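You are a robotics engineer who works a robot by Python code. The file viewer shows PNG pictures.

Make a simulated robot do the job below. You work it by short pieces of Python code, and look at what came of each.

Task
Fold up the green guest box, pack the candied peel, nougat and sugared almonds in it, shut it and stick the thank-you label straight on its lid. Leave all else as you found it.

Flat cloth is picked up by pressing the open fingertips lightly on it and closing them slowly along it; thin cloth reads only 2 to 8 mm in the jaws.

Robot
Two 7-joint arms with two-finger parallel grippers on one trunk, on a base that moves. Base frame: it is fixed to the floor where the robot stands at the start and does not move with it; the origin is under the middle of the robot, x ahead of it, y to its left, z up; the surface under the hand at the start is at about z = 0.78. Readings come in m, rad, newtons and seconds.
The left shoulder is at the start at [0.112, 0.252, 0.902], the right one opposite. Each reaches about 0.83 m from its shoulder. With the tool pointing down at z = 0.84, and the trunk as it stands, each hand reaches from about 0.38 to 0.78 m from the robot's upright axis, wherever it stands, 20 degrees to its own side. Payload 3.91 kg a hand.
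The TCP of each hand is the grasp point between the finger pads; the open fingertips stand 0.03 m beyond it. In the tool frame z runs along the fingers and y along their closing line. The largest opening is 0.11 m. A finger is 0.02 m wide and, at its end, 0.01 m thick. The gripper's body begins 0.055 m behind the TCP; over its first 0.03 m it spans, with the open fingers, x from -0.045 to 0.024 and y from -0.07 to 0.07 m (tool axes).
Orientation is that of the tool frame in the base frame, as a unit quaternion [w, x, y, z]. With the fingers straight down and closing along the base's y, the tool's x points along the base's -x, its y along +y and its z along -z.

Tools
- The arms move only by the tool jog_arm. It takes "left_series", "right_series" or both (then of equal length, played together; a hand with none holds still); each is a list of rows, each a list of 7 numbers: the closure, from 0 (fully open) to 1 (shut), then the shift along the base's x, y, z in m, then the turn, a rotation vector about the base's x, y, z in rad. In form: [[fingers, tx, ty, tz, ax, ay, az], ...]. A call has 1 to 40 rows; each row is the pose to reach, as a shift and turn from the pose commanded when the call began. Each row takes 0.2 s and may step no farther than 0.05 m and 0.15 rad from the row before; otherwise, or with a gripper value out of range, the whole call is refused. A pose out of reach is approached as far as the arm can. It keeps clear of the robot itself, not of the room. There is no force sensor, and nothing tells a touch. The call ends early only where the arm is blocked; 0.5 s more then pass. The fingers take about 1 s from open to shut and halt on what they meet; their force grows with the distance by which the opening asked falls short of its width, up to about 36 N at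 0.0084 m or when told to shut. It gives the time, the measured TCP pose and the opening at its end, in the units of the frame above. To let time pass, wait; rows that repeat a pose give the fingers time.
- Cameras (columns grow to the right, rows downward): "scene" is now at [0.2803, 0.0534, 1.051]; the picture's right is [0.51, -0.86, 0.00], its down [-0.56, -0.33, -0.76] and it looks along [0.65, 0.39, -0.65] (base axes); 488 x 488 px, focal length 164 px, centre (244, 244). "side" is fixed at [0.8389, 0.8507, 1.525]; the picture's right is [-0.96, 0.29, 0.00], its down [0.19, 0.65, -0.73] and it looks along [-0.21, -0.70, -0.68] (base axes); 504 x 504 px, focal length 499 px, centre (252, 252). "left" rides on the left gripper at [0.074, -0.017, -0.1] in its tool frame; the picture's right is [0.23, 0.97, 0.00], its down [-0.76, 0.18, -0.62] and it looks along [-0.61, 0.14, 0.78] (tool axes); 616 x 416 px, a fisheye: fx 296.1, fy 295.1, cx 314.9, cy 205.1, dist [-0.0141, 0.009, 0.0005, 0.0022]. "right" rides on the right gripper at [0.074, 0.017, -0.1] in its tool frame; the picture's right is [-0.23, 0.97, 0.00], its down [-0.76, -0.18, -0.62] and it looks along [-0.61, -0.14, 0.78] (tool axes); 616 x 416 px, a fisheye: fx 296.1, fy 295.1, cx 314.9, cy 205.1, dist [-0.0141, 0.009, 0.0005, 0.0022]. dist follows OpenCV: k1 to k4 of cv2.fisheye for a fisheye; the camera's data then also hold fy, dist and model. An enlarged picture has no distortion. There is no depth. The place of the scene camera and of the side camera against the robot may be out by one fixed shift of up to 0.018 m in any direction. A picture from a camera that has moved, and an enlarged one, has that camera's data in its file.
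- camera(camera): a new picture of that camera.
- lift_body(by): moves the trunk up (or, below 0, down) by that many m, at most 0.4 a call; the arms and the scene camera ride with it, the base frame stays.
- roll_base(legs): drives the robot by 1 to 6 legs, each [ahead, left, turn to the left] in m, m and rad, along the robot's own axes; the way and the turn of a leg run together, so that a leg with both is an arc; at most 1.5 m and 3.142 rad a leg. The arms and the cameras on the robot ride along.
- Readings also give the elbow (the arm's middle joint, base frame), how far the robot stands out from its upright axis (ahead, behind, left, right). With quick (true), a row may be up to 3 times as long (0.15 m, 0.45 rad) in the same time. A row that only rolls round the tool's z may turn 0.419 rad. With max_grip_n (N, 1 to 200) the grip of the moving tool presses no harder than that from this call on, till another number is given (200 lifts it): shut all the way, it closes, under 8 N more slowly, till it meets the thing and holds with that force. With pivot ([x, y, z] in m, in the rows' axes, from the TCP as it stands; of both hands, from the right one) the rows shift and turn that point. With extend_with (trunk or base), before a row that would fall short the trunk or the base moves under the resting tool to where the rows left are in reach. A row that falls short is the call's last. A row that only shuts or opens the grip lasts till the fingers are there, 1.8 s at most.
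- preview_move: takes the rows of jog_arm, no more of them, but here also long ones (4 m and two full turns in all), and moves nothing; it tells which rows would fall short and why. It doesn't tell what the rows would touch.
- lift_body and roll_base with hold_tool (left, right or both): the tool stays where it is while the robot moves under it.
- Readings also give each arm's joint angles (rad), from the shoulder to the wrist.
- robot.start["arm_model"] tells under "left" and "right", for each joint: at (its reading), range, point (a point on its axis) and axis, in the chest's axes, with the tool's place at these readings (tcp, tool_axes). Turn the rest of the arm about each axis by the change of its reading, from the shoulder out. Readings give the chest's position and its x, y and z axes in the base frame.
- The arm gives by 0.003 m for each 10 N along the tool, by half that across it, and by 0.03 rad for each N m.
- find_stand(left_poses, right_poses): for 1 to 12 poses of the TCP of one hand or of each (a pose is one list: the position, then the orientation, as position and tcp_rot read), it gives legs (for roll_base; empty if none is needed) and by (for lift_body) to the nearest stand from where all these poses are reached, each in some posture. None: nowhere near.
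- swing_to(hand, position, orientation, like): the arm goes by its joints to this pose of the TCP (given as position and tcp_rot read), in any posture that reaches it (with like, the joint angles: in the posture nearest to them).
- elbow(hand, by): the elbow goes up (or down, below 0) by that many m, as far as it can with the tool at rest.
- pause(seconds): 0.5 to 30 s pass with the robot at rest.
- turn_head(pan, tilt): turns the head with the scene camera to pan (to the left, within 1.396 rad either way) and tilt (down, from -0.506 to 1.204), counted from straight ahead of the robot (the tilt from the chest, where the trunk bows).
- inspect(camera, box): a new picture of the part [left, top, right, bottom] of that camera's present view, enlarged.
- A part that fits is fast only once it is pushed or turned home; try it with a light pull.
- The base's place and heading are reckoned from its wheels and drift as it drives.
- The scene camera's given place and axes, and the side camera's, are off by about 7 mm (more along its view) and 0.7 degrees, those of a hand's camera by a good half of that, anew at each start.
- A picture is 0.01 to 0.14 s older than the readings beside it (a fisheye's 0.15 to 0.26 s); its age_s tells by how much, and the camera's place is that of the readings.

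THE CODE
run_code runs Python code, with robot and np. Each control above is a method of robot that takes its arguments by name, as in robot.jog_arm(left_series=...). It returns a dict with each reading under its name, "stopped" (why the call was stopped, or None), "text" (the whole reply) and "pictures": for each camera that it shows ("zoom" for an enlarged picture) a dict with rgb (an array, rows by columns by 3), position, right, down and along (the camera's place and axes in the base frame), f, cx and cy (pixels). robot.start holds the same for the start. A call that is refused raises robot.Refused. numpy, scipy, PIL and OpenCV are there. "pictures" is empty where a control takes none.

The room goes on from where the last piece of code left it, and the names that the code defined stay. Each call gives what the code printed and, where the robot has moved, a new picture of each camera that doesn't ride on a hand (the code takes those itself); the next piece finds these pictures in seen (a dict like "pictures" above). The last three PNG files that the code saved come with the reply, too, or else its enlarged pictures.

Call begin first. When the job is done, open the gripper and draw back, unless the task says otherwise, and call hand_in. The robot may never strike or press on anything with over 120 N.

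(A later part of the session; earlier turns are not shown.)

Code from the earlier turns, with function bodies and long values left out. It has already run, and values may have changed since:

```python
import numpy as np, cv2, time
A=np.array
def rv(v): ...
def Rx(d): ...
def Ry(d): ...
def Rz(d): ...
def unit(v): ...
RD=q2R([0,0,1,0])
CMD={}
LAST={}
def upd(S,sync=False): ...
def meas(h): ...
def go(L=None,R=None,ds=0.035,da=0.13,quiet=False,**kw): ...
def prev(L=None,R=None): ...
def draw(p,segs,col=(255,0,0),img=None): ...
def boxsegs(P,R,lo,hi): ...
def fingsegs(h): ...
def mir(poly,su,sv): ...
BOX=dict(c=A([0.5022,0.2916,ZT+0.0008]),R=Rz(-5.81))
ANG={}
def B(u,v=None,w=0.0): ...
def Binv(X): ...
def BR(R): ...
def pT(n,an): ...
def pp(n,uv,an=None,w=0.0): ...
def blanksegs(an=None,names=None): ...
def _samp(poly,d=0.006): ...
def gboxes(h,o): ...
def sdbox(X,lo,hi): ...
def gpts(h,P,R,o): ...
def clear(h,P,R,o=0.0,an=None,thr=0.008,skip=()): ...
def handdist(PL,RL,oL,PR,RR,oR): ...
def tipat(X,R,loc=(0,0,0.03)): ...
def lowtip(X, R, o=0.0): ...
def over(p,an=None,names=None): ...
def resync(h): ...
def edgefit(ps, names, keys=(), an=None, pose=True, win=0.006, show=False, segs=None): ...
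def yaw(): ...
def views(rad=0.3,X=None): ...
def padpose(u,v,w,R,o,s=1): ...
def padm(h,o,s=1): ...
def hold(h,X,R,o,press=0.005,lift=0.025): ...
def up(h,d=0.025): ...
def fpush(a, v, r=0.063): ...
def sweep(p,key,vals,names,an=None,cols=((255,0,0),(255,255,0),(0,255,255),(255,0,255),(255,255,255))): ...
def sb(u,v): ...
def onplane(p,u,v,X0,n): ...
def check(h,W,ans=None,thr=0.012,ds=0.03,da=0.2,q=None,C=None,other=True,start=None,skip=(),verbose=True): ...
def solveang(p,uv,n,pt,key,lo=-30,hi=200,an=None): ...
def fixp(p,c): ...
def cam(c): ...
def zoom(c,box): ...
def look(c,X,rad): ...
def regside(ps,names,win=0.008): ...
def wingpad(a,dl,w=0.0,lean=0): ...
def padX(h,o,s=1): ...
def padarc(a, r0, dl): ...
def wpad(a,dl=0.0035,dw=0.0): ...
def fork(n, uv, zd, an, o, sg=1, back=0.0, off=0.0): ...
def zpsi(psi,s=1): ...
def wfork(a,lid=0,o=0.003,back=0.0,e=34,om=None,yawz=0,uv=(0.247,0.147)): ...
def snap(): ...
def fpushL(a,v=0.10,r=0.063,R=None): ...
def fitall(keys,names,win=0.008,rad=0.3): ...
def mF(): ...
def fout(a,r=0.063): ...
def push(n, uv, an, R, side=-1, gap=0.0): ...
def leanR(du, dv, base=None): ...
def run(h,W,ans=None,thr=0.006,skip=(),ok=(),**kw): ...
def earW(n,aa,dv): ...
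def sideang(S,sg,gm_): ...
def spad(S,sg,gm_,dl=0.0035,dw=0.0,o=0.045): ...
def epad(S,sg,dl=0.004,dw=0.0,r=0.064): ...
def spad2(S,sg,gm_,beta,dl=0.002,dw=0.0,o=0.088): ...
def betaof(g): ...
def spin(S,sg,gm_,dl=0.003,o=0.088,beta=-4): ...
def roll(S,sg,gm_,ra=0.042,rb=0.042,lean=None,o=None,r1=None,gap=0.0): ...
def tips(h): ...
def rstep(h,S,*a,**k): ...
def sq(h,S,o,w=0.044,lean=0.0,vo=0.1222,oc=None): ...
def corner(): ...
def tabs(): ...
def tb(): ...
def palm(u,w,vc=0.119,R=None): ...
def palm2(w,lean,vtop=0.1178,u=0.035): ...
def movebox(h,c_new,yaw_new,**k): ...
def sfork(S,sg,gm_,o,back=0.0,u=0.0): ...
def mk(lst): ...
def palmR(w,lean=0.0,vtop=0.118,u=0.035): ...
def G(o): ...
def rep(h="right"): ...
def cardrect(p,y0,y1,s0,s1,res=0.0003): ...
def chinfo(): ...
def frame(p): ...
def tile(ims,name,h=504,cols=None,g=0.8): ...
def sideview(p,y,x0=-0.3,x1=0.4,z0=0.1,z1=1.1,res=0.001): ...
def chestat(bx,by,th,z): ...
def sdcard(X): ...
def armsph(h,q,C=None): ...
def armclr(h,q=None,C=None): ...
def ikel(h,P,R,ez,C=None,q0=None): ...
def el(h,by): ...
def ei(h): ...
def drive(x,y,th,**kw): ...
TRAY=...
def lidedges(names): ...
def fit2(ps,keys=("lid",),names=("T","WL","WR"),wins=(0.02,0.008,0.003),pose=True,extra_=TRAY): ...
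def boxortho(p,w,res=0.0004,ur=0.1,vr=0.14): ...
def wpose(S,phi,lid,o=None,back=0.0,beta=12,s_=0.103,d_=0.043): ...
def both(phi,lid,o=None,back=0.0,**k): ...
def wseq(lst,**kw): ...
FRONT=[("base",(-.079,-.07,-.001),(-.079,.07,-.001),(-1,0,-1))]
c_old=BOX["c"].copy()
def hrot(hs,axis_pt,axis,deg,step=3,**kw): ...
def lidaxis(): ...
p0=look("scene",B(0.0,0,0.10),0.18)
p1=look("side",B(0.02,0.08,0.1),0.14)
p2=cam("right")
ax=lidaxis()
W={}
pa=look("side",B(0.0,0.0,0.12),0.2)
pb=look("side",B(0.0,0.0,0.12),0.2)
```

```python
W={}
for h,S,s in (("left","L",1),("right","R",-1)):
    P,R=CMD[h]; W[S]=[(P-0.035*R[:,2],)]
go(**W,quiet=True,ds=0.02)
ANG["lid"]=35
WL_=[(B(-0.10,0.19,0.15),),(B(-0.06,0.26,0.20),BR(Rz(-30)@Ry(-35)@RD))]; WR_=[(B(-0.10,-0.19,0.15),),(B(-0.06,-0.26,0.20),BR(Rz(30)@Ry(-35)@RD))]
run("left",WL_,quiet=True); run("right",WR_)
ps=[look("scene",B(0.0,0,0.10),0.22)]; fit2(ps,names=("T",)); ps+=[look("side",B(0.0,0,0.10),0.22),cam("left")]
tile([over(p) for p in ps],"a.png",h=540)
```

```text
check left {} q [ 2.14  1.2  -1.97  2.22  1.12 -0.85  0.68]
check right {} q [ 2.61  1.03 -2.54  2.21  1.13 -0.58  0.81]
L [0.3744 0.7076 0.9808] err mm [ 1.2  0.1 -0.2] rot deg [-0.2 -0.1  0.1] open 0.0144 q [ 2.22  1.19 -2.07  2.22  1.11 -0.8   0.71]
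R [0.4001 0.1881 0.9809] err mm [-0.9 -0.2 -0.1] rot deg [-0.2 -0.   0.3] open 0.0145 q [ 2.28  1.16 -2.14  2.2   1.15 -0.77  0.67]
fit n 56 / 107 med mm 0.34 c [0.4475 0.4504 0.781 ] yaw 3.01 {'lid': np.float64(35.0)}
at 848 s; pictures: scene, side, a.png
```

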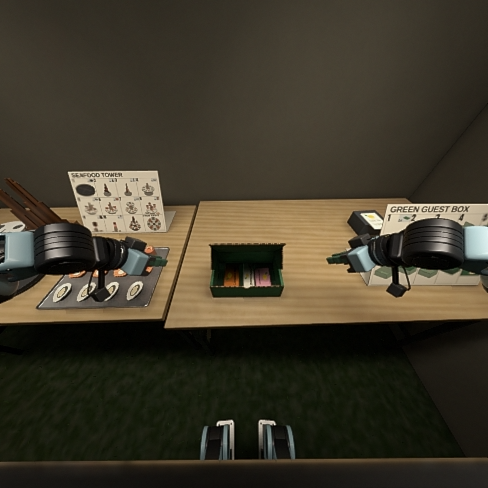

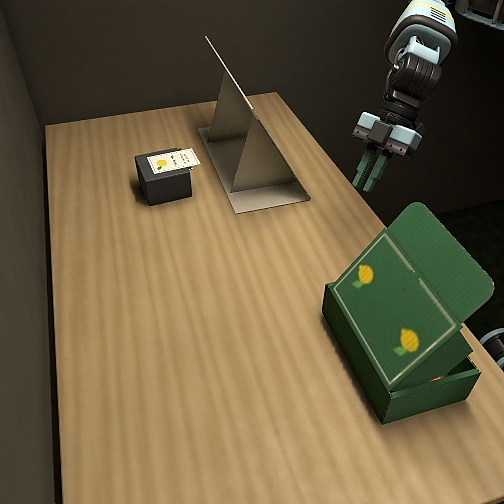

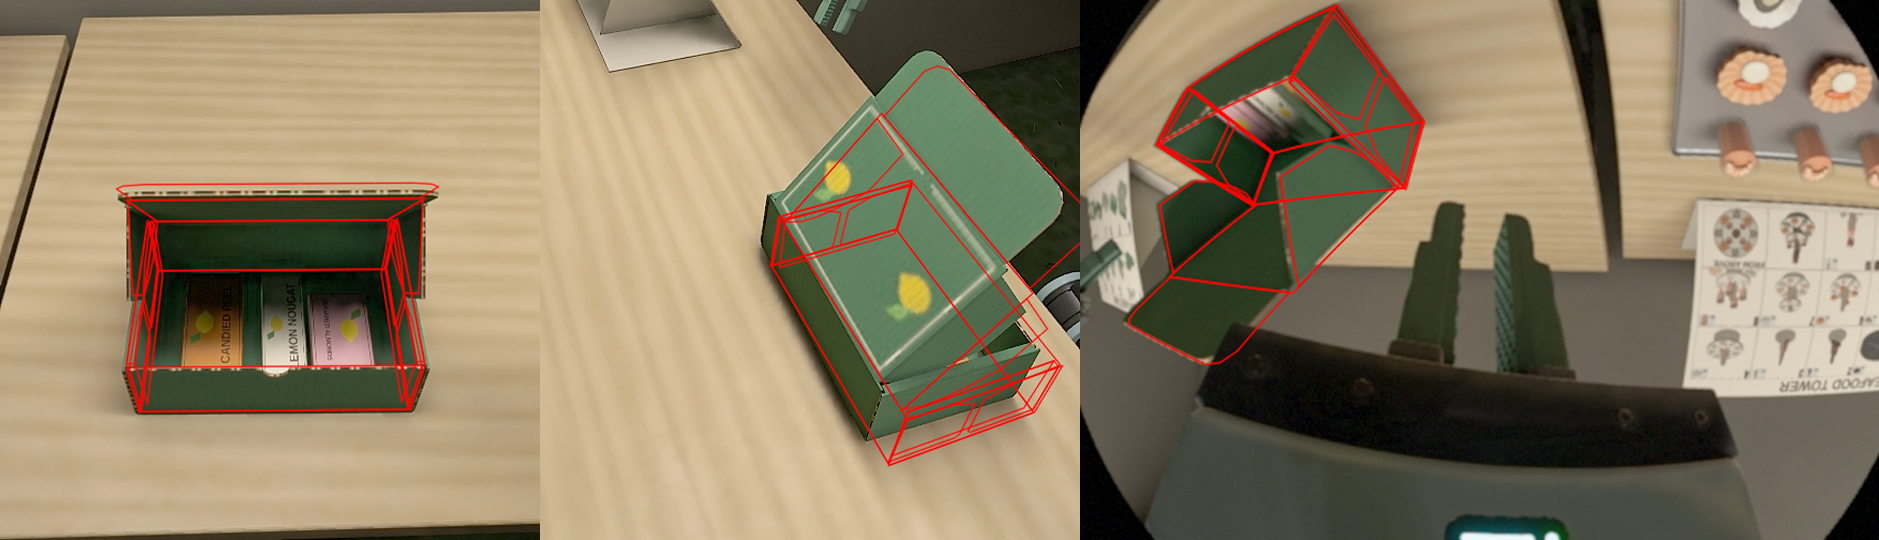

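```python
ANG.update(lid=35.8,WL=88,WR=88,T=0)
def tpose(T,lid,o=None,back=0.0,r=0.034,vt=0.086,tilt=0):
    an={**ANG,"lid":lid,"T":T}; Rp,t=pT("T",an); Rw=BOX["R"]@Rp; b=np.radians(tilt)
    z=Rw@A([-np.sin(b),np.cos(b),0]); x=Rw@A([np.cos(b),np.sin(b),0]); R=np.c_[x,np.cross(z,x),z]
    return (tipat(pp("T",(0.3065+r,-vt),an),R,(0,0,0.03+back)),R,None if o is None else G(o))
Rbk=BR(Ry(10)@Rz(180)@RD)
def bk(gap=0.0,w=0.025,vc=0.0): return (tipat(B(0.079+gap,vc,w),Rbk,(-0.01,0,0.03)),Rbk,0.0)
WB=[(B(0.03,0.25,0.22),BR(Rz(-90)@RD),0.0),(B(0.13,0.18,0.2),BR(Ry(5)@Rz(-140)@RD)),(bk(0.03,0.10,0.05)[0],Rbk),bk(0.012),bk(0.0)]
check("left",WB,thr=0.015); prev(L=WB)
seq=[(0,35.8),(30,38),(60,42),(94,48)]
WT=[(B(-0.03,-0.22,0.24),BR(Rx(45)@Ry(-15)@RD),G(0.03)),tpose(0,35.8,0.03,0.05)]+[tpose(a,b,0.003) for a,b in seq]
check("right",WT,[{},{}]+[dict(T=a,lid=b) for a,b in seq],thr=0.03,skip=("T",)); prev(R=WT)
```

```text
check left {'ik': (-0.353, 3), 'lid-arm': (0.0097, 4), 'T-arm': (-0.0306, 4), 'B-tip+': (0.0018, 4), 'B-tip-': (0.0018, 4), 'B-sh+': (0.0055, 4), 'B-sh-': (0.0055, 4), 'lid-sh+': (0.0098, 4), 'lid-sh-': (0.0098, 4), 'lid-motor': (0.008, 4)} q [ 1.7  -0.29 -1.89  0.19  1.85 -1.36 -2.66]
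left hand would fall short: row 5, 6, 7, 8 (row 5: the arm is stretched; short by 0.034 m and 0.175 rad; the last pose is in reach with the trunk moved by -0.15 m; with extend_with the robot looks for a place from which the rows are in reach)
check right {'ik': (0.0197, 1), 'jlim': (0.006, 1), 'lid-tip+': (0.024, 2), 'lid-tip-': (0.0231, 5), 'lid-sh+': (0.0233, 2), 'lid-sh-': (0.0219, 5), 'WR-sh+': (0.0142, 5), 'WR-sh-': (0.002, 5), 'WR-tip-': (0.0009, 5), 'WR-tip+': (0.0141, 5)} q [ 0.91  0.68 -0.77  1.52  2.43 -1.05 -0.95]
every row is in reach
at 848 s; pictures: scene, side
```

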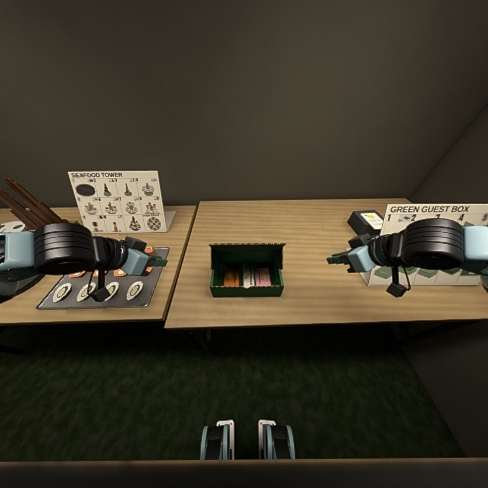

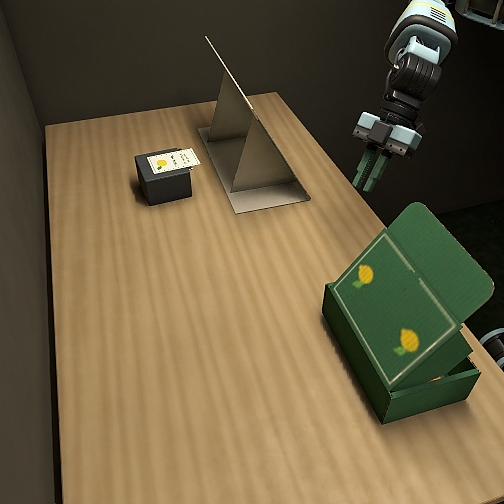

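```python
def bk(gap=0.0,w=0.04,vc=0.01,ln=20,lb=10):
    R=BR(Ry(lb)@Rx(-ln)@Rz(180)@RD); return (tipat(B(0.079+gap,vc,w),R,(-0.01,0,0.03)),R,0.0)
for bx,by,z,ln in [(0.0,0.43,1.17,20),(0.03,0.43,1.17,20),(0.03,0.48,1.15,20),(0.03,0.48,1.15,30)]:
    C=chestat(bx,by,3,z); print(bx,by,z,ln)
    w=bk(ln=ln)
    for ez in (1.08,1.16):
        q,e=ikel("left",w[0],w[1],ez,C,[1.7,0.3,-1.6,1.0,1.8,-1.3,-2.3]); check("left",[w],q=q,C=C,other=False,start=w,thr=0.03,skip=("B",))
    w0=tpose(0,35.8,0.03,0.05); q,e=ikel("right",w0[0],w0[1],1.05,C,[0.9,0.7,-0.8,1.5,2.4,-1,0])
    check("right",[tpose(a,b,0.003) for a,b in seq],[dict(T=a,lid=b) for a,b in seq],q=q,C=C,other=False,start=w0,thr=0.03,skip=("T","WR","lid"))
```

```text
0.0 0.43 1.17 20
check left {'ik': (0.02, 0), 'base-tip-': (0.0171, 0), 'lid-tip+': (0.0082, 0), 'lid-sh+': (0.0104, 0), 'lid-sh-': (0.0072, 0), 'lid-body': (0.0079, 0), 'lid-motor': (0.0082, 0), 'eBL-sh-': (0.0186, 0), 'eBL-body': (0.0204, 0), 'SL-sh-': (0.0193, 0), 'SL-body': (0.019, 0), 'rL-sh-': (0.0161, 0), 'rL-body': (0.0171, 0), 'IL-sh-': (0.0161, 0), 'IL-body': (0.0171, 0), 'WL-sh-': (0.0125, 0), 'WL-body': (0.0079, 0)} q [ 1.74  0.27 -1.59  1.21  1.73 -1.23 -2.24]
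check left {'ik': (0.02, 0), 'base-tip-': (0.0171, 0), 'lid-tip+': (0.0082, 0), 'lid-sh+': (0.0104, 0), 'lid-sh-': (0.0072, 0), 'lid-body': (0.0079, 0), 'lid-motor': (0.0082, 0), 'eBL-sh-': (0.0186, 0), 'eBL-body': (0.0204, 0), 'SL-sh-': (0.0193, 0), 'SL-body': (0.019, 0), 'rL-sh-': (0.0161, 0), 'rL-body': (0.0171, 0), 'IL-sh-': (0.0161, 0), 'IL-body': (0.0171, 0), 'WL-sh-': (0.0125, 0), 'WL-body': (0.0079, 0)} q [ 2.03  0.19 -2.12  1.21  2.25 -0.93 -2.39]
check right {'ik': (0.0198, 1), 'jlim': (0.0142, 0)} q [ 0.69  0.85 -0.64  1.95  2.38 -0.87 -0.86]
0.03 0.43 1.17 20
check left {'ik': (0.02, 0), 'base-tip-': (0.0171, 0), 'lid-tip+': (0.0082, 0), 'lid-sh+': (0.0104, 0), 'lid-sh-': (0.0072, 0), 'lid-body': (0.0079, 0), 'lid-motor': (0.0082, 0), 'eBL-sh-': (0.0186, 0), 'eBL-body': (0.0204, 0), 'SL-sh-': (0.0193, 0), 'SL-body': (0.019, 0), 'rL-sh-': (0.0161, 0), 'rL-body': (0.0171, 0), 'IL-sh-': (0.0161, 0), 'IL-body': (0.0171, 0), 'WL-sh-': (0.0125, 0), 'WL-body': (0.0079, 0)} q [ 1.74  0.34 -1.61  1.38  1.7  -1.19 -2.14]
check left {'ik': (0.02, 0), 'base-tip-': (0.0171, 0), 'lid-tip+': (0.0082, 0), 'lid-sh+': (0.0104, 0), 'lid-sh-': (0.0072, 0), 'lid-body': (0.0079, 0), 'lid-motor': (0.0082, 0), 'eBL-sh-': (0.0186, 0), 'eBL-body': (0.0204, 0), 'SL-sh-': (0.0193, 0), 'SL-body': (0.019, 0), 'rL-sh-': (0.0161, 0), 'rL-body': (0.0171, 0), 'IL-sh-': (0.0161, 0), 'IL-body': (0.0171, 0), 'WL-sh-': (0.0125, 0), 'WL-body': (0.0079, 0)} q [ 2.03  0.26 -2.07  1.38  2.12 -0.9  -2.26]
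check right {'ik': (0.0198, 1), 'jlim': (0.0205, 0)} q [ 0.57  0.86 -0.57  2.04  2.33 -0.85 -0.84]
0.03 0.48 1.15 20
check left {'ik': (0.02, 0), 'base-tip-': (0.0171, 0), 'lid-tip+': (0.0082, 0), 'lid-sh+': (0.0104, 0), 'lid-sh-': (0.0072, 0), 'lid-body': (0.0079, 0), 'lid-motor': (0.0082, 0), 'eBL-sh-': (0.0186, 0), 'eBL-body': (0.0204, 0), 'SL-sh-': (0.0193, 0), 'SL-body': (0.019, 0), 'rL-sh-': (0.0161, 0), 'rL-body': (0.0171, 0), 'IL-sh-': (0.0161, 0), 'IL-body': (0.0171, 0), 'WL-sh-': (0.0125, 0), 'WL-body': (0.0079, 0)} q [ 1.85  0.23 -1.67  1.36  1.75 -1.16 -2.05]
check left {'ik': (0.02, 0), 'base-tip-': (0.0171, 0), 'lid-tip+': (0.0082, 0), 'lid-sh+': (0.0104, 0), 'lid-sh-': (0.0072, 0), 'lid-body': (0.0079, 0), 'lid-motor': (0.0082, 0), 'eBL-sh-': (0.0186, 0), 'eBL-body': (0.0204, 0), 'SL-sh-': (0.0193, 0), 'SL-body': (0.019, 0), 'rL-sh-': (0.0161, 0), 'rL-body': (0.0171, 0), 'IL-sh-': (0.0161, 0), 'IL-body': (0.0171, 0), 'WL-sh-': (0.0125, 0), 'WL-body': (0.0079, 0)} q [ 2.13  0.13 -2.11  1.36  2.2  -0.87 -2.2 ]
check right {'ik': (0.0198, 1), 'jlim': (0.0192, 0)} q [ 0.42  0.85 -0.25  2.08  2.3  -1.03 -0.76]
0.03 0.48 1.15 30
check left {'ik': (0.02, 0), 'hand-tab': (0.0258, 0), 'base-tip-': (0.0067, 0), 'base-sh-': (0.0279, 0), 'lid-tip+': (0.0082, 0), 'lid-sh+': (0.0154, 0), 'lid-sh-': (0.0072, 0), 'lid-body': (-0.0014, 0), 'lid-motor': (0.0023, 0), 'eBL-sh-': (0.0077, 0), 'eBL-body': (0.0007, 0), 'SL-sh-': (0.008, 0), 'SL-body': (0.0011, 0), 'rL-sh-': (0.0102, 0), 'rL-body': (-0.0004, 0), 'IL-sh-': (0.0096, 0), 'IL-body': (0.0007, 0), 'WL-sh-': (0.0086, 0), 'WL-body': (-0.0009, 0), 'WL-motor': (0.0294, 0)} q [ 1.85  0.31 -1.72  1.42  1.87 -0.96 -2.14]
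check left {'ik': (0.02, 0), 'hand-tab': (0.0258, 0), 'base-tip-': (0.0067, 0), 'base-sh-': (0.0279, 0), 'lid-tip+': (0.0082, 0), 'lid-sh+': (0.0154, 0), 'lid-sh-': (0.0072, 0), 'lid-body': (-0.0014, 0), 'lid-motor': (0.0023, 0), 'eBL-sh-': (0.0077, 0), 'eBL-body': (0.0007, 0), 'SL-sh-': (0.008, 0), 'SL-body': (0.0011, 0), 'rL-sh-': (0.0102, 0), 'rL-body': (-0.0004, 0), 'IL-sh-': (0.0096, 0), 'IL-body': (0.0007, 0), 'WL-sh-': (0.0086, 0), 'WL-body': (-0.0009, 0), 'WL-motor': (0.0294, 0)} q [ 2.14  0.21 -2.16  1.42  2.37 -0.69 -2.36]
check right {'ik': (0.0198, 1), 'jlim': (0.0192, 0)} q [ 0.42  0.85 -0.25  2.08  2.3  -1.03 -0.76]
at 848 s; pictures: none, as the robot has not moved
```

```python
drive(0.0,0.432,2.6); upd(robot.turn_head(pan=0,tilt=0.85))
ps=[look("scene",B(0.0,0,0.10),0.24)]; fit2(ps,names=("T",),extra_=[TRAY[0],TRAY[3],TRAY[4]]+[("base",(-.07,s*.1222,.080),(-.03,s*.1222,.080),(0,s,0)) for s in (1,-1)])
kw=dict(ln=17,lb=14)
WB=[(B(0.05,0.26,0.20),BR(Rz(-90)@RD),0.0),(B(0.13,0.18,0.18),BR(Ry(8)@Rx(-10)@Rz(-140)@RD)),bk(0.035,0.10,0.05,**kw),bk(0.012,**kw)]
run("left",WB,thr=0.012)
tile([over(ps[0]),over(cam("left")),look("side",B(0.03,0,0.08),0.2)],"a.png",h=540)
```

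```text
base [-0.0, 0.4307, 0.05] None [] [0.508, 0.28, 0.624, 0.622]
fit n 53 / 83 med mm 0.16 c [0.4475 0.4505 0.781 ] yaw 3.1 {'lid': np.float64(35.8)}
check left {'B-tip-': (0.0093, 3)} q [ 1.74  0.12 -1.78  0.9   1.95 -1.24 -2.42]
L [0.5531 0.4756 0.8463] err mm [-0.8  0.5 -0.1] rot deg [-0.   0.2  0. ] open 0.1101 q [ 1.75  0.12 -1.8   0.9   1.98 -1.23 -2.43]
R [0.4894 0.1943 0.9808] err mm [0.  0.3 0.2] rot deg [0. 0. 0.] open 0.0145 q [ 2.28  1.16 -2.14  2.2   1.14 -0.77  0.67]
at 857 s; pictures: scene, side, a.png
```

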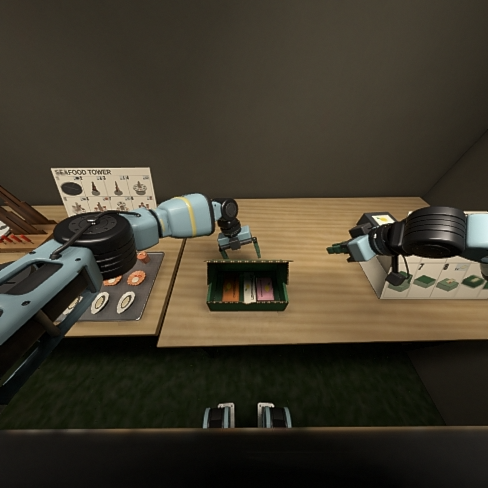

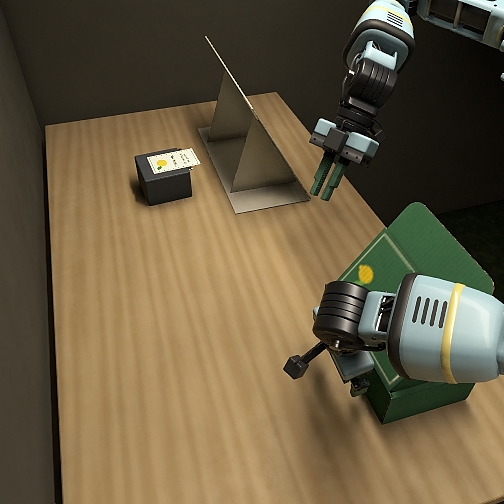

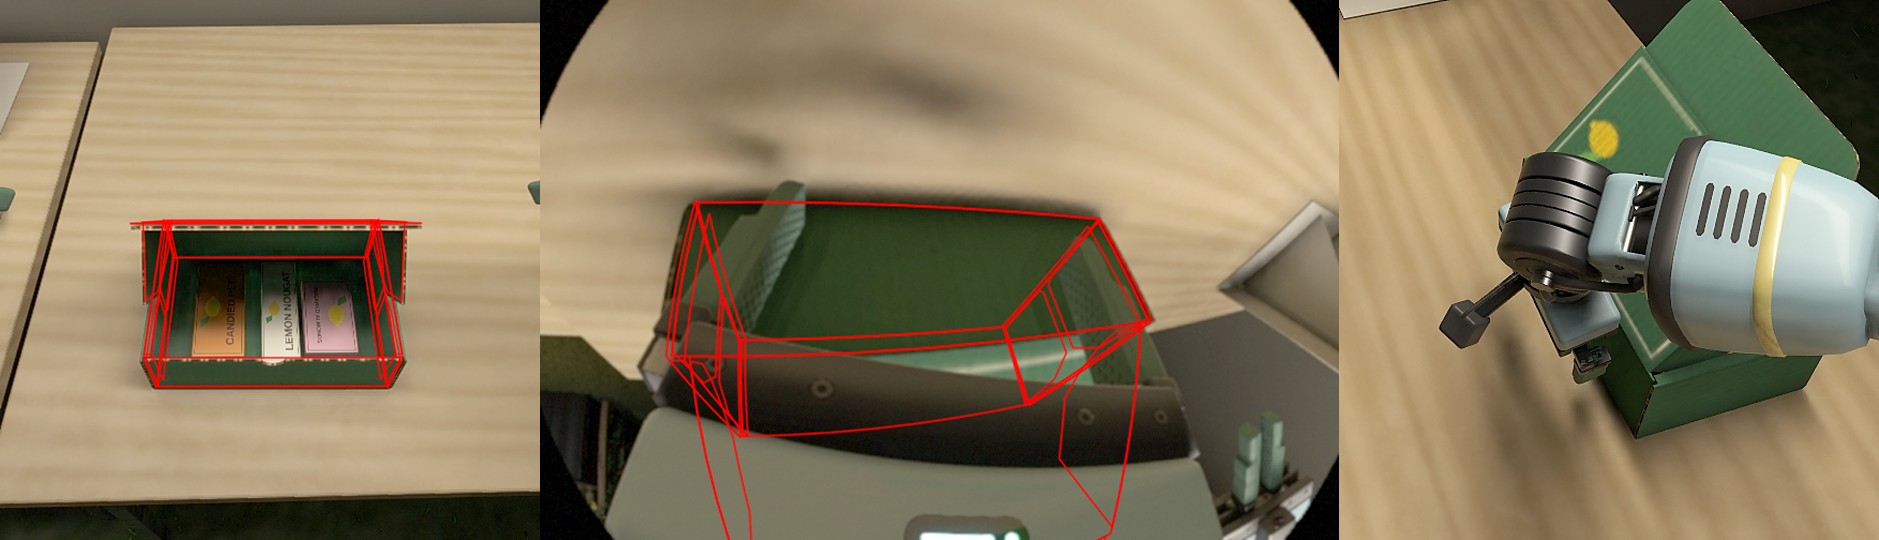

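```python
def bk(gap=0.0,w=0.04,vc=0.0,ln=17,lb=14):
    R=BR(Rx(-ln)@Ry(lb)@Rz(180)@RD); return (tipat(B(0.079+gap,vc,w),R,(-0.01,0,0.03)),R,0.0)
run("left",[bk(0.008)],quiet=True); go(L=[bk(0.0003)],ds=0.004,quiet=True)
P,R=meas("left"); print([np.round(Binv(P+R@[-.01,s*.06,.03]),4) for s in (1,-1)])
WT=[(B(-0.03,-0.22,0.24),BR(Rx(45)@Ry(-15)@RD),G(0.03)),tpose(0,35.8,0.03,0.045)]
run("right",WT,thr=0.02); ei("right")
pr=cam("right"); zr=look("right",pp("T",(0.335,-0.10)),0.06)
tile([over(pr),over(zr),over(cam("left"))],"a.png",h=520)
```

```text
check left {} q [ 1.75  0.09 -1.79  0.88  1.97 -1.25 -2.49]
[array([ 0.08  , -0.0583,  0.0586]), array([0.0799, 0.0565, 0.0236])]
check right {'ik': (0.0193, 1), 'jlim': (0.006, 1)} q [ 1.09  1.09 -1.06  1.89  2.83 -0.85  0.76]
L [0.5443 0.4629 0.8477] err mm [ 1.1 -0.6  1.2] rot deg [0.  0.1 0.2] open 0.1101 q [ 1.75  0.11 -1.79  0.94  1.96 -1.23 -2.45]
R [0.4274 0.2886 1.0111] err mm [1.6 0.5 2. ] rot deg [-0.2  0.1  0. ] open 0.0304 q [ 1.15  1.1  -1.13  1.89  2.88 -0.84  0.73]
[0.427 0.289 1.011] elbow [0.2072, -0.0978, 1.0728] [ 1.15  1.1  -1.13  1.89  2.88 -0.84  0.73] {'card': 0.101, 'disp': 0.303, 'tab': 0.172, 'wall': 0.503} 1.1939
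at 862 s; pictures: scene, side, a.png
```

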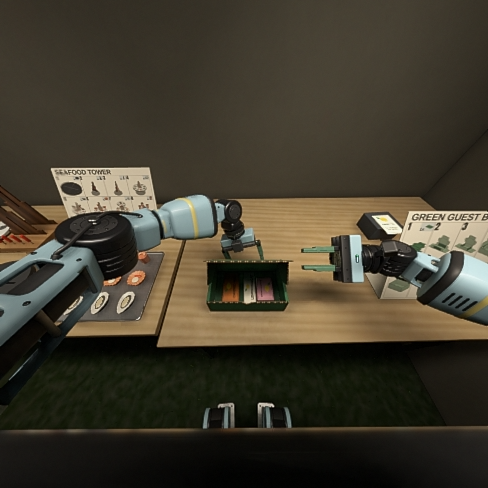

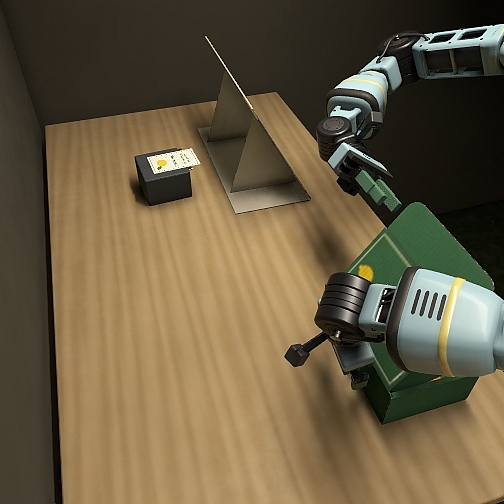

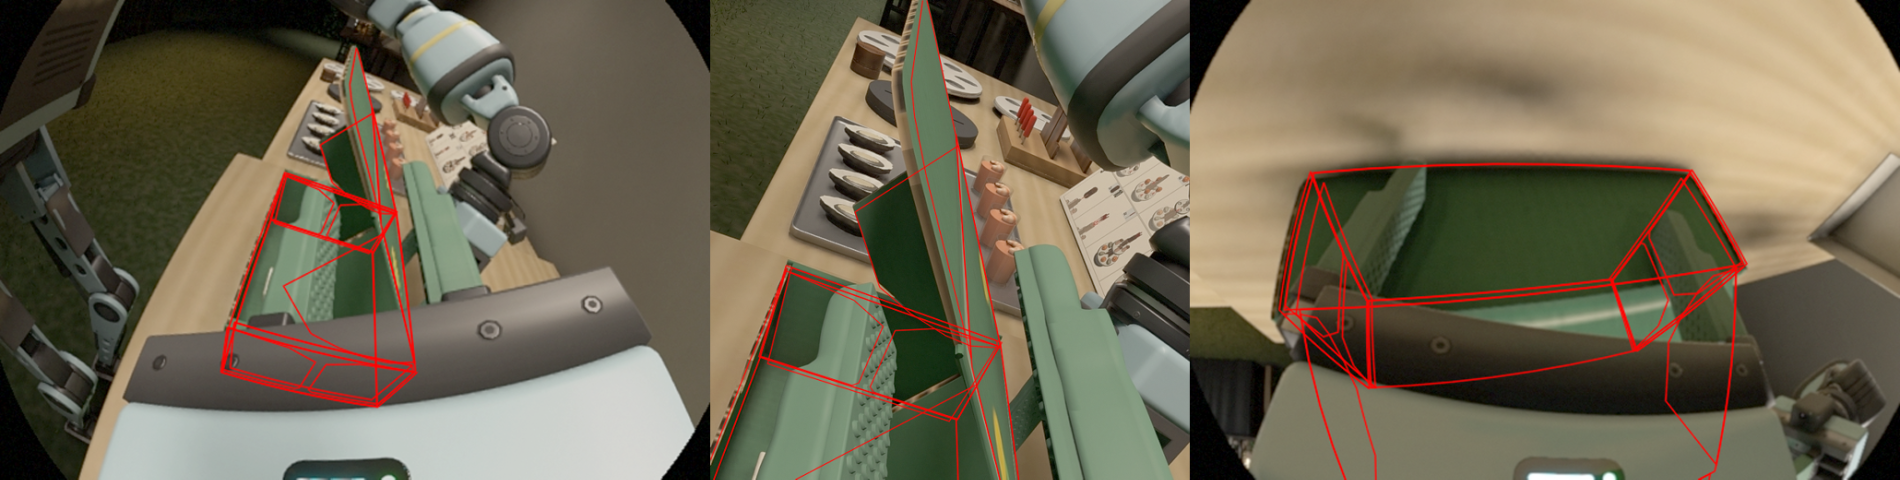

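```python
el("right",-0.02)
go(R=[tpose(0.7,36,0.03,0.0)],ds=0.02,quiet=True); go(R=[(None,None,1.0)],max_grip_n=25); 
def tseq(lst,**kw):
    go(R=[tpose(a,b) for a,b in lst],**kw); ANG.update(T=lst[-1][0],lid=lst[-1][1])
tseq([(a,36+a*0.08) for a in range(5,51,5)])
ps=[look("scene",B(0.0,0,0.12),0.2),cam("right")]
tile([over(p) for p in ps],"a.png",h=650)
```

```text
elbow right [0.1968, -0.0899, 1.0504] [ 1.    1.06 -0.93  1.89  2.75 -0.87  0.84] [] {'card': 0.102, 'disp': 0.304, 'tab': 0.172, 'wall': 0.509}
L [0.5443 0.4629 0.8476] err mm [ 1.1 -0.6  1.1] rot deg [0.  0.1 0.2] open 0.1101 q [ 1.74  0.11 -1.79  0.93  1.96 -1.23 -2.46]
R [0.4223 0.3333 1.0089] err mm [-0.2  0.3  0.4] rot deg [ 0.  0. -0.] open 0.002 q [ 0.91  0.91 -0.81  1.93  2.52 -0.81  1.  ]
L [0.5444 0.4628 0.8475] err mm [ 1.2 -0.7  1. ] rot deg [-0.   0.1  0. ] open 0.1101 q [ 1.74  0.11 -1.79  0.93  1.96 -1.23 -2.46]
R [0.3997 0.3316 0.9754] err mm [-0.9 -0.2  0.6] rot deg [-0.2  0.4  0.1] open 0.002 q [ 0.67  0.82 -0.6   1.94  2.33 -0.9   0.13]
at 869 s; pictures: scene, side, a.png
```

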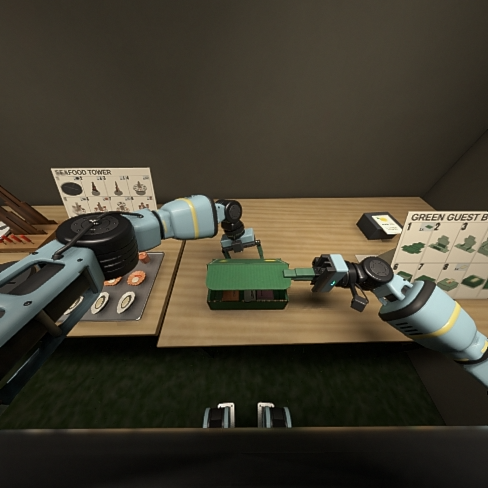

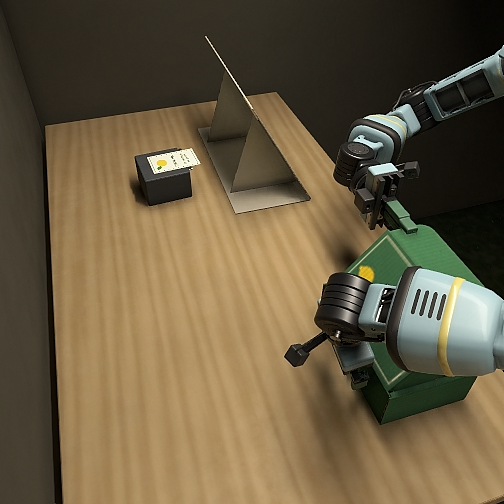

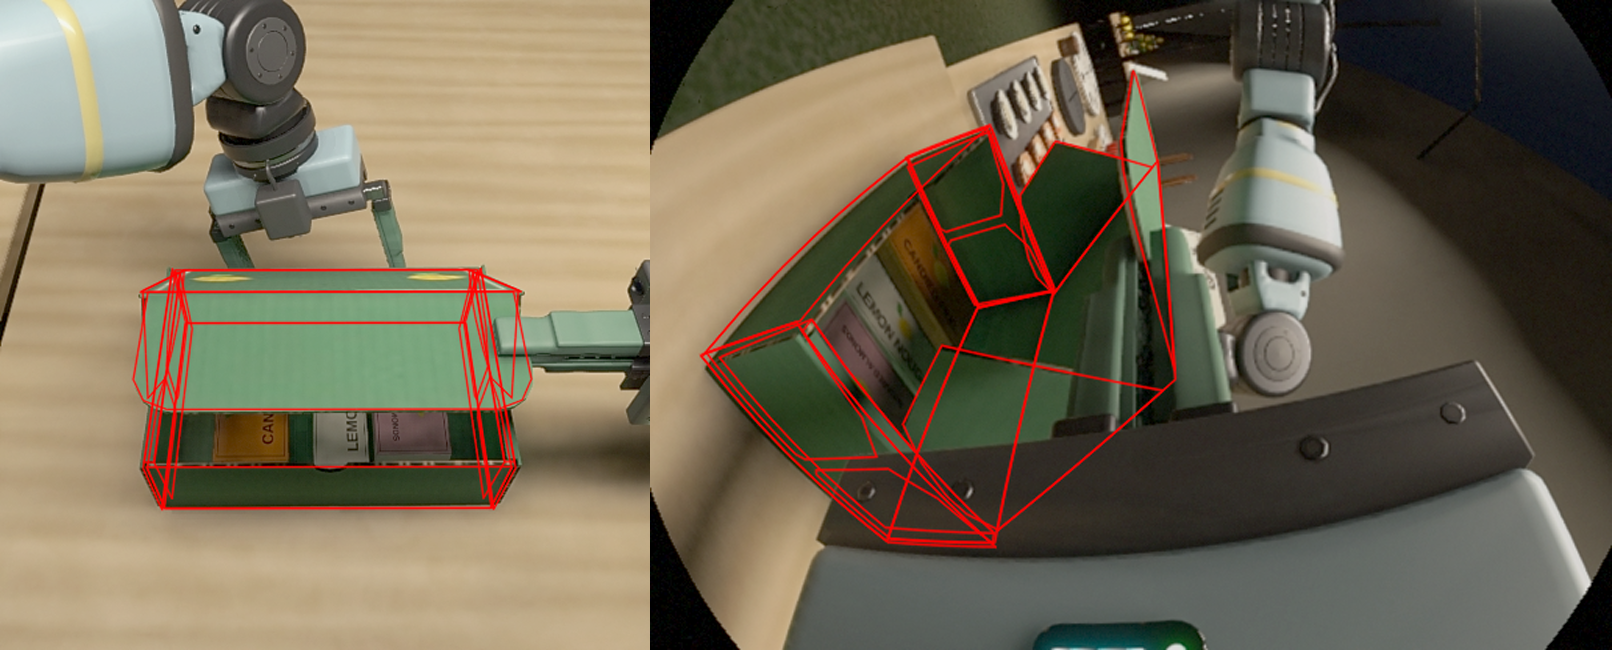

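```python
tseq([(55,41),(60,42),(65,43),(70,44),(75,45.5),(80,47),(85,48.5),(90,50)])
ps=[look("scene",B(0.0,0,0.10),0.2),cam("right")]
zr=look("right",pp("T",(0.335,-0.108)),0.04)
tile([over(ps[0]),over(ps[1]),zr],"a.png",h=540)
```

```text
L [0.5443 0.4627 0.8476] err mm [ 1.1 -0.8  1.1] rot deg [0.  0.1 0.2] open 0.1101 q [ 1.74  0.11 -1.79  0.93  1.96 -1.23 -2.46]
R [0.3934 0.3307 0.9299] err mm [-0.8 -0.8 -0.3] rot deg [-0.4  0.1 -0.4] open 0.002 q [ 0.51  0.66 -0.44  1.87  2.17 -1.05 -0.75]
at 871 s; pictures: scene, side, a.png
```

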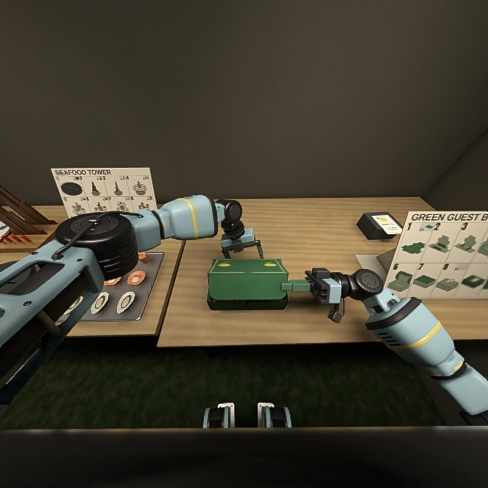

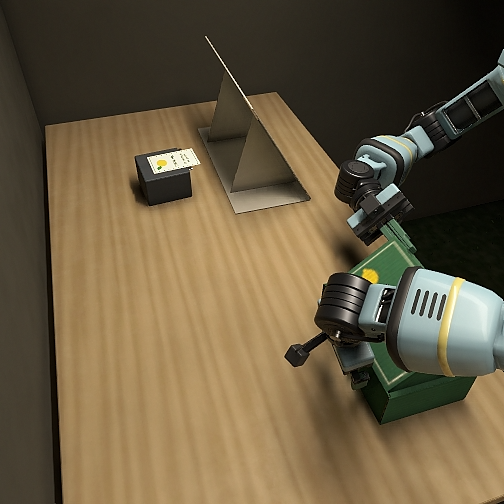

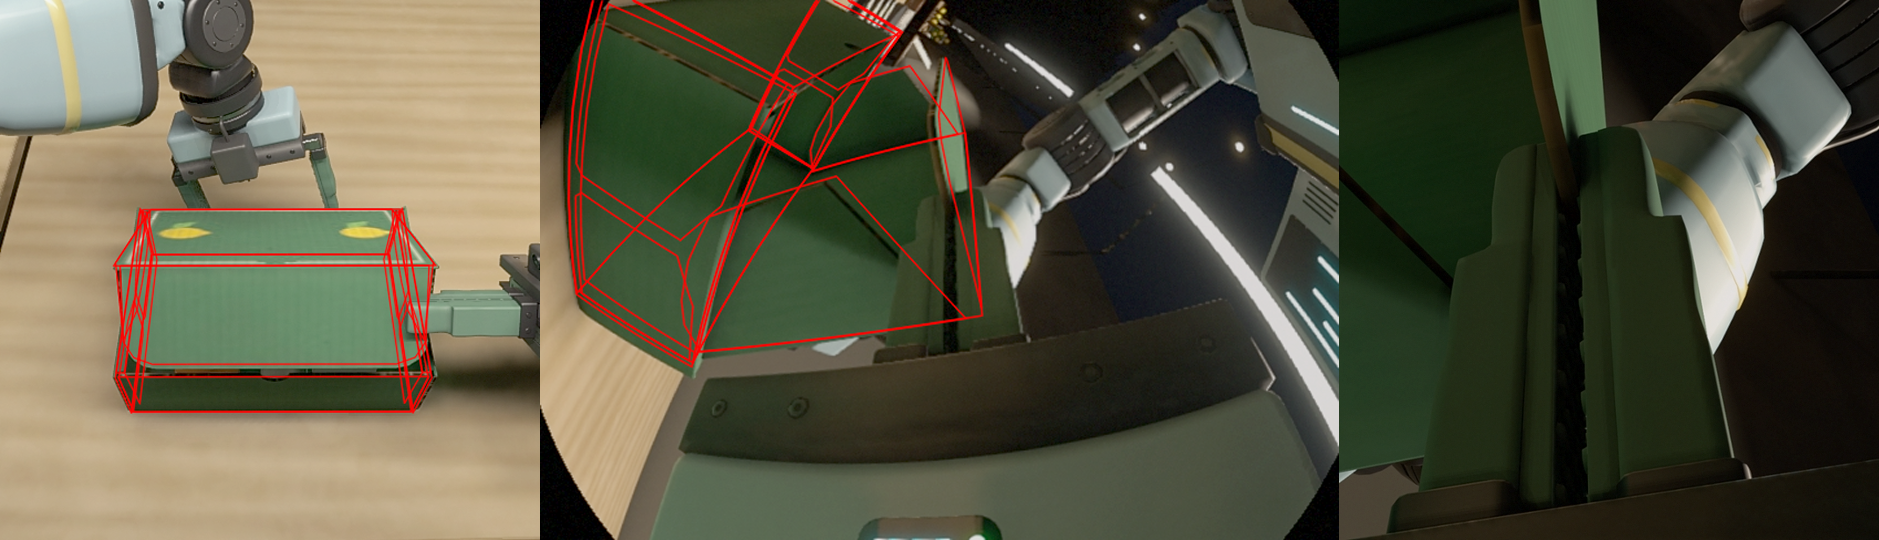

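```python
tseq([(92,53),(93,56),(93,59)])
pa=cam("right")
tseq([(85,57),(77,54),(69,51),(62,48),(57,46)],quiet=True)
go(R=[(None,None,G(0.016))],max_grip_n=200,quiet=True); upd(robot.pause(seconds=0.5))
pb=cam("right")
P,R=CMD["right"]; go(R=[(P-0.05*R[:,2],)],ds=0.02,quiet=True); upd(robot.pause(seconds=0.5))
pc=cam("right")
tile([pa,over(pb),over(pc)],"a.png",h=440)
```

```text
L [0.5443 0.4629 0.8475] err mm [ 1.1 -0.6  1. ] rot deg [-0.   0.1  0. ] open 0.1101 q [ 1.74  0.11 -1.79  0.93  1.96 -1.23 -2.46]
R [0.3866 0.3317 0.9076] err mm [0.2 0.6 0.6] rot deg [-0.1  0.4 -0.1] open 0.0019 q [ 0.45  0.61 -0.4   1.83  2.13 -1.1  -1.  ]
at 877 s; pictures: scene, side, a.png
```

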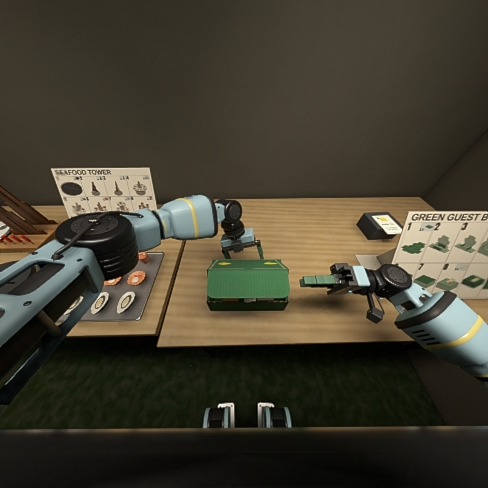

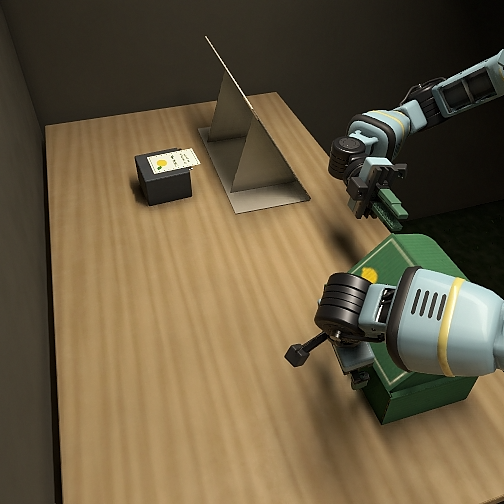

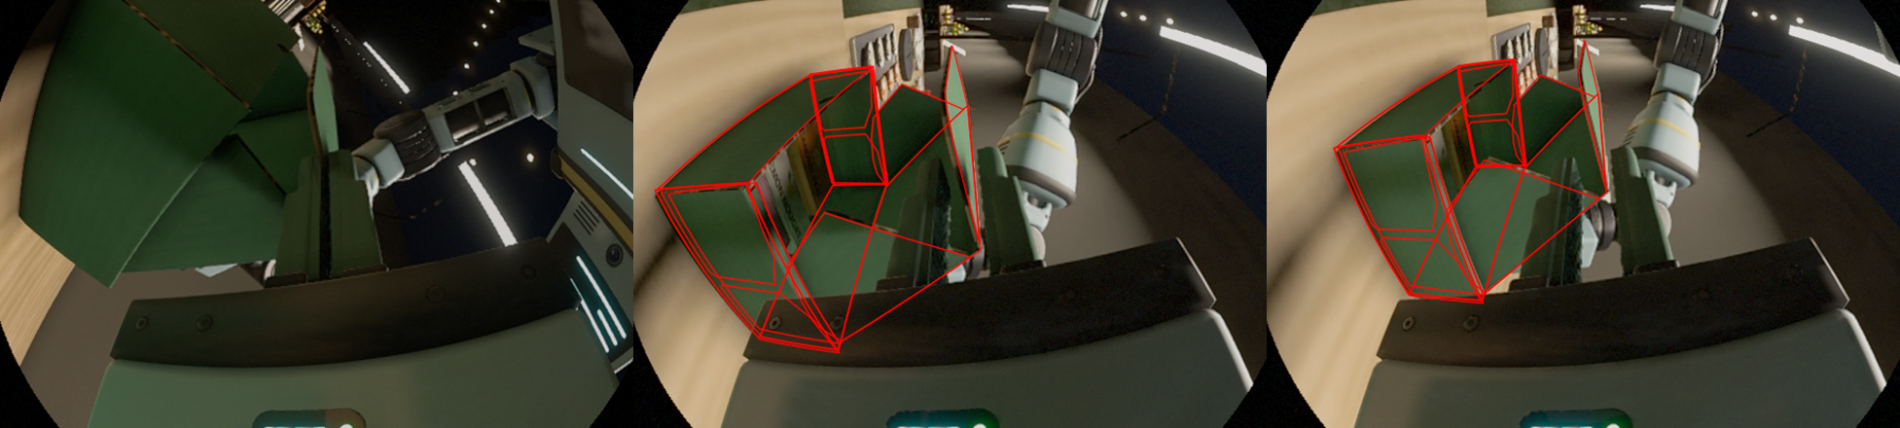

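```python
def croll(T,lid,r=0.046,a=0.046,gap=0.0,v=-0.03,o=None,back=0.0):
    an={**ANG,"lid":lid,"T":T}
    Aa=pp("lid",(0.3065-a,v),an,-0.001-gap); Bb=pp("T",(0.3065+r,v),an,-0.001-gap)
    y=unit(Bb-Aa); x=-BOX["R"][:,1]; z=np.cross(x,y); oo=np.linalg.norm(Bb-Aa)
    if z[2]>0: y=-y; z=-z
    R=np.c_[x,y,z]; return (tipat((Aa+Bb)/2,R,(0,0,0.03+back)),R,G(oo if o is None else o))
w0=croll(57,46,back=0.03); print(w0[1],(1-w0[2])*0.11)
seq=[(57,46),(70,48),(82,50),(94,53),(106,57),(106,68)]
W0=[(B(-0.06,-0.2,0.26),BR(Rx(55)@Rz(15)@RD),w0[2]),(B(-0.03,-0.1,0.28),BR(Rx(15)@Rz(70)@RD)),w0]
check("right",W0+[croll(*s) for s in seq],[{}]*3+[dict(T=a,lid=b) for a,b in seq],thr=0.02)
run("right",W0,thr=0.015); ei("right")
ps=[look("scene",B(0.0,0,0.10),0.2),cam("right")]
tile([draw(ps[0],fingsegs("right"),(255,255,0),over(ps[0])),over(ps[1])],"a.png",h=650,g=1)
```

```text
[[ 0.0541 -0.9622 -0.2668]
 [-0.9985 -0.0521 -0.0145]
 [-0.      0.2672 -0.9636]] 0.08180549188542012
check right {'ik': (0.0198, 8), 'jlim': (0.0126, 2), 'lid-tip-': (0.0021, 3), 'T-tip+': (0.0018, 3), 'lid-sh-': (0.0179, 7), 'T-sh+': (0.0179, 7), 'F-tip+': (0.0051, 8)} q [ 1.52  0.35 -1.58  2.19  0.62 -1.79  0.17]
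check right {'jlim': (0.0126, 2)} q [ 1.64  0.25 -1.19  1.63  1.56 -1.94 -0.2 ]
L [0.5444 0.4631 0.8477] err mm [ 1.2 -0.4  1.2] rot deg [-0.   0.1  0. ] open 0.1101 q [ 1.75  0.11 -1.79  0.94  1.96 -1.23 -2.45]
R [0.4274 0.4192 1.003 ] err mm [-1.4 -0.3  1.4] rot deg [-0.1  0.3  0. ] open 0.0824 q [ 1.81  0.3  -1.41  1.63  1.72 -1.76 -0.21]
[0.427 0.419 1.003] elbow [0.3882, 0.1309, 1.1501] [ 1.81  0.3  -1.41  1.63  1.72 -1.76 -0.21] {'card': 0.202, 'disp': 0.424, 'tab': 0.311, 'wall': 0.503} 1.1953
at 881 s; pictures: scene, side, a.png
```

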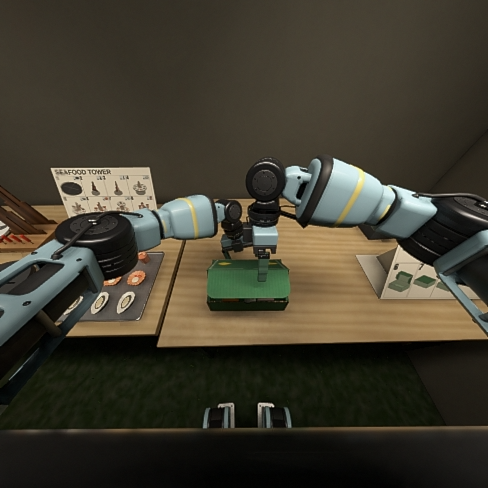

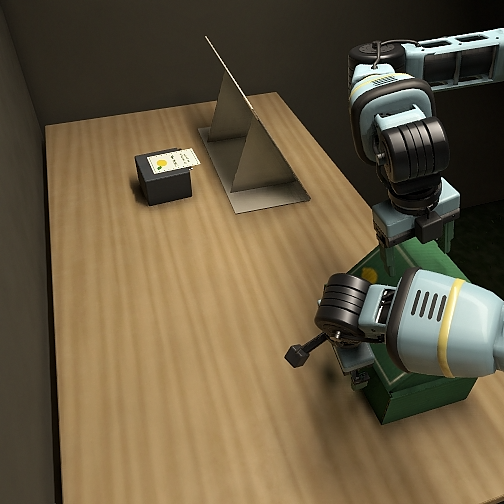

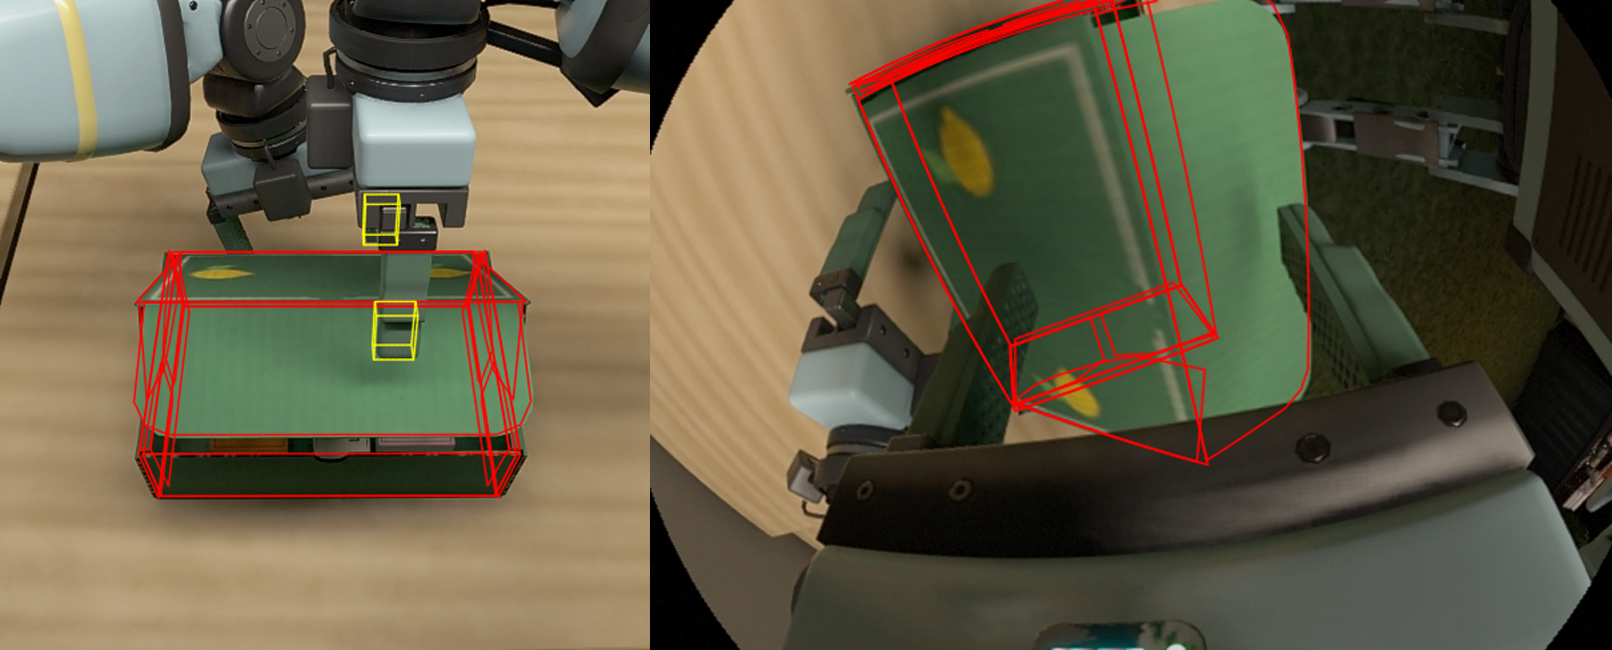

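```python
def cstep(T,lid,**k):
    k.setdefault("v",-0.04); w=croll(T,lid,**k)
    go(R=[(w[0],w[1])],quiet=True,da=0.06,ds=0.01); go(R=[w],quiet=True); upd(robot.pause(seconds=0.5)); ANG.update(T=T,lid=lid)
    print(T,lid,"o",round((1-w[2])*.11,4),LAST["right_opening"],"err",np.round((meas("right")[0]-CMD["right"][0])*1000,1),"L",np.round((meas("left")[0]-CMD["left"][0])*1000,1))
go(R=[croll(57,46,v=-0.04)],ds=0.012,quiet=True)
for s in [(70,48),(82,50),(94,53)]: cstep(*s)
ps=[look("scene",B(-0.03,0,0.10),0.17),cam("right")]
tile([over(ps[0]),over(ps[1])],"a.png",h=650,g=1)
```

```text
70 48 o 0.0765 0.0768 err [-0.1  0.9  2.6] L [ 1.  -0.7  1.1]
82 50 o 0.0707 0.0708 err [-1.3 -0.3  1.5] L [ 1.1 -0.6  1.2]
94 53 o 0.0642 0.0644 err [-1.7 -0.5  2. ] L [ 1.2 -0.6  1.2]
at 888 s; pictures: scene, side, a.png
```

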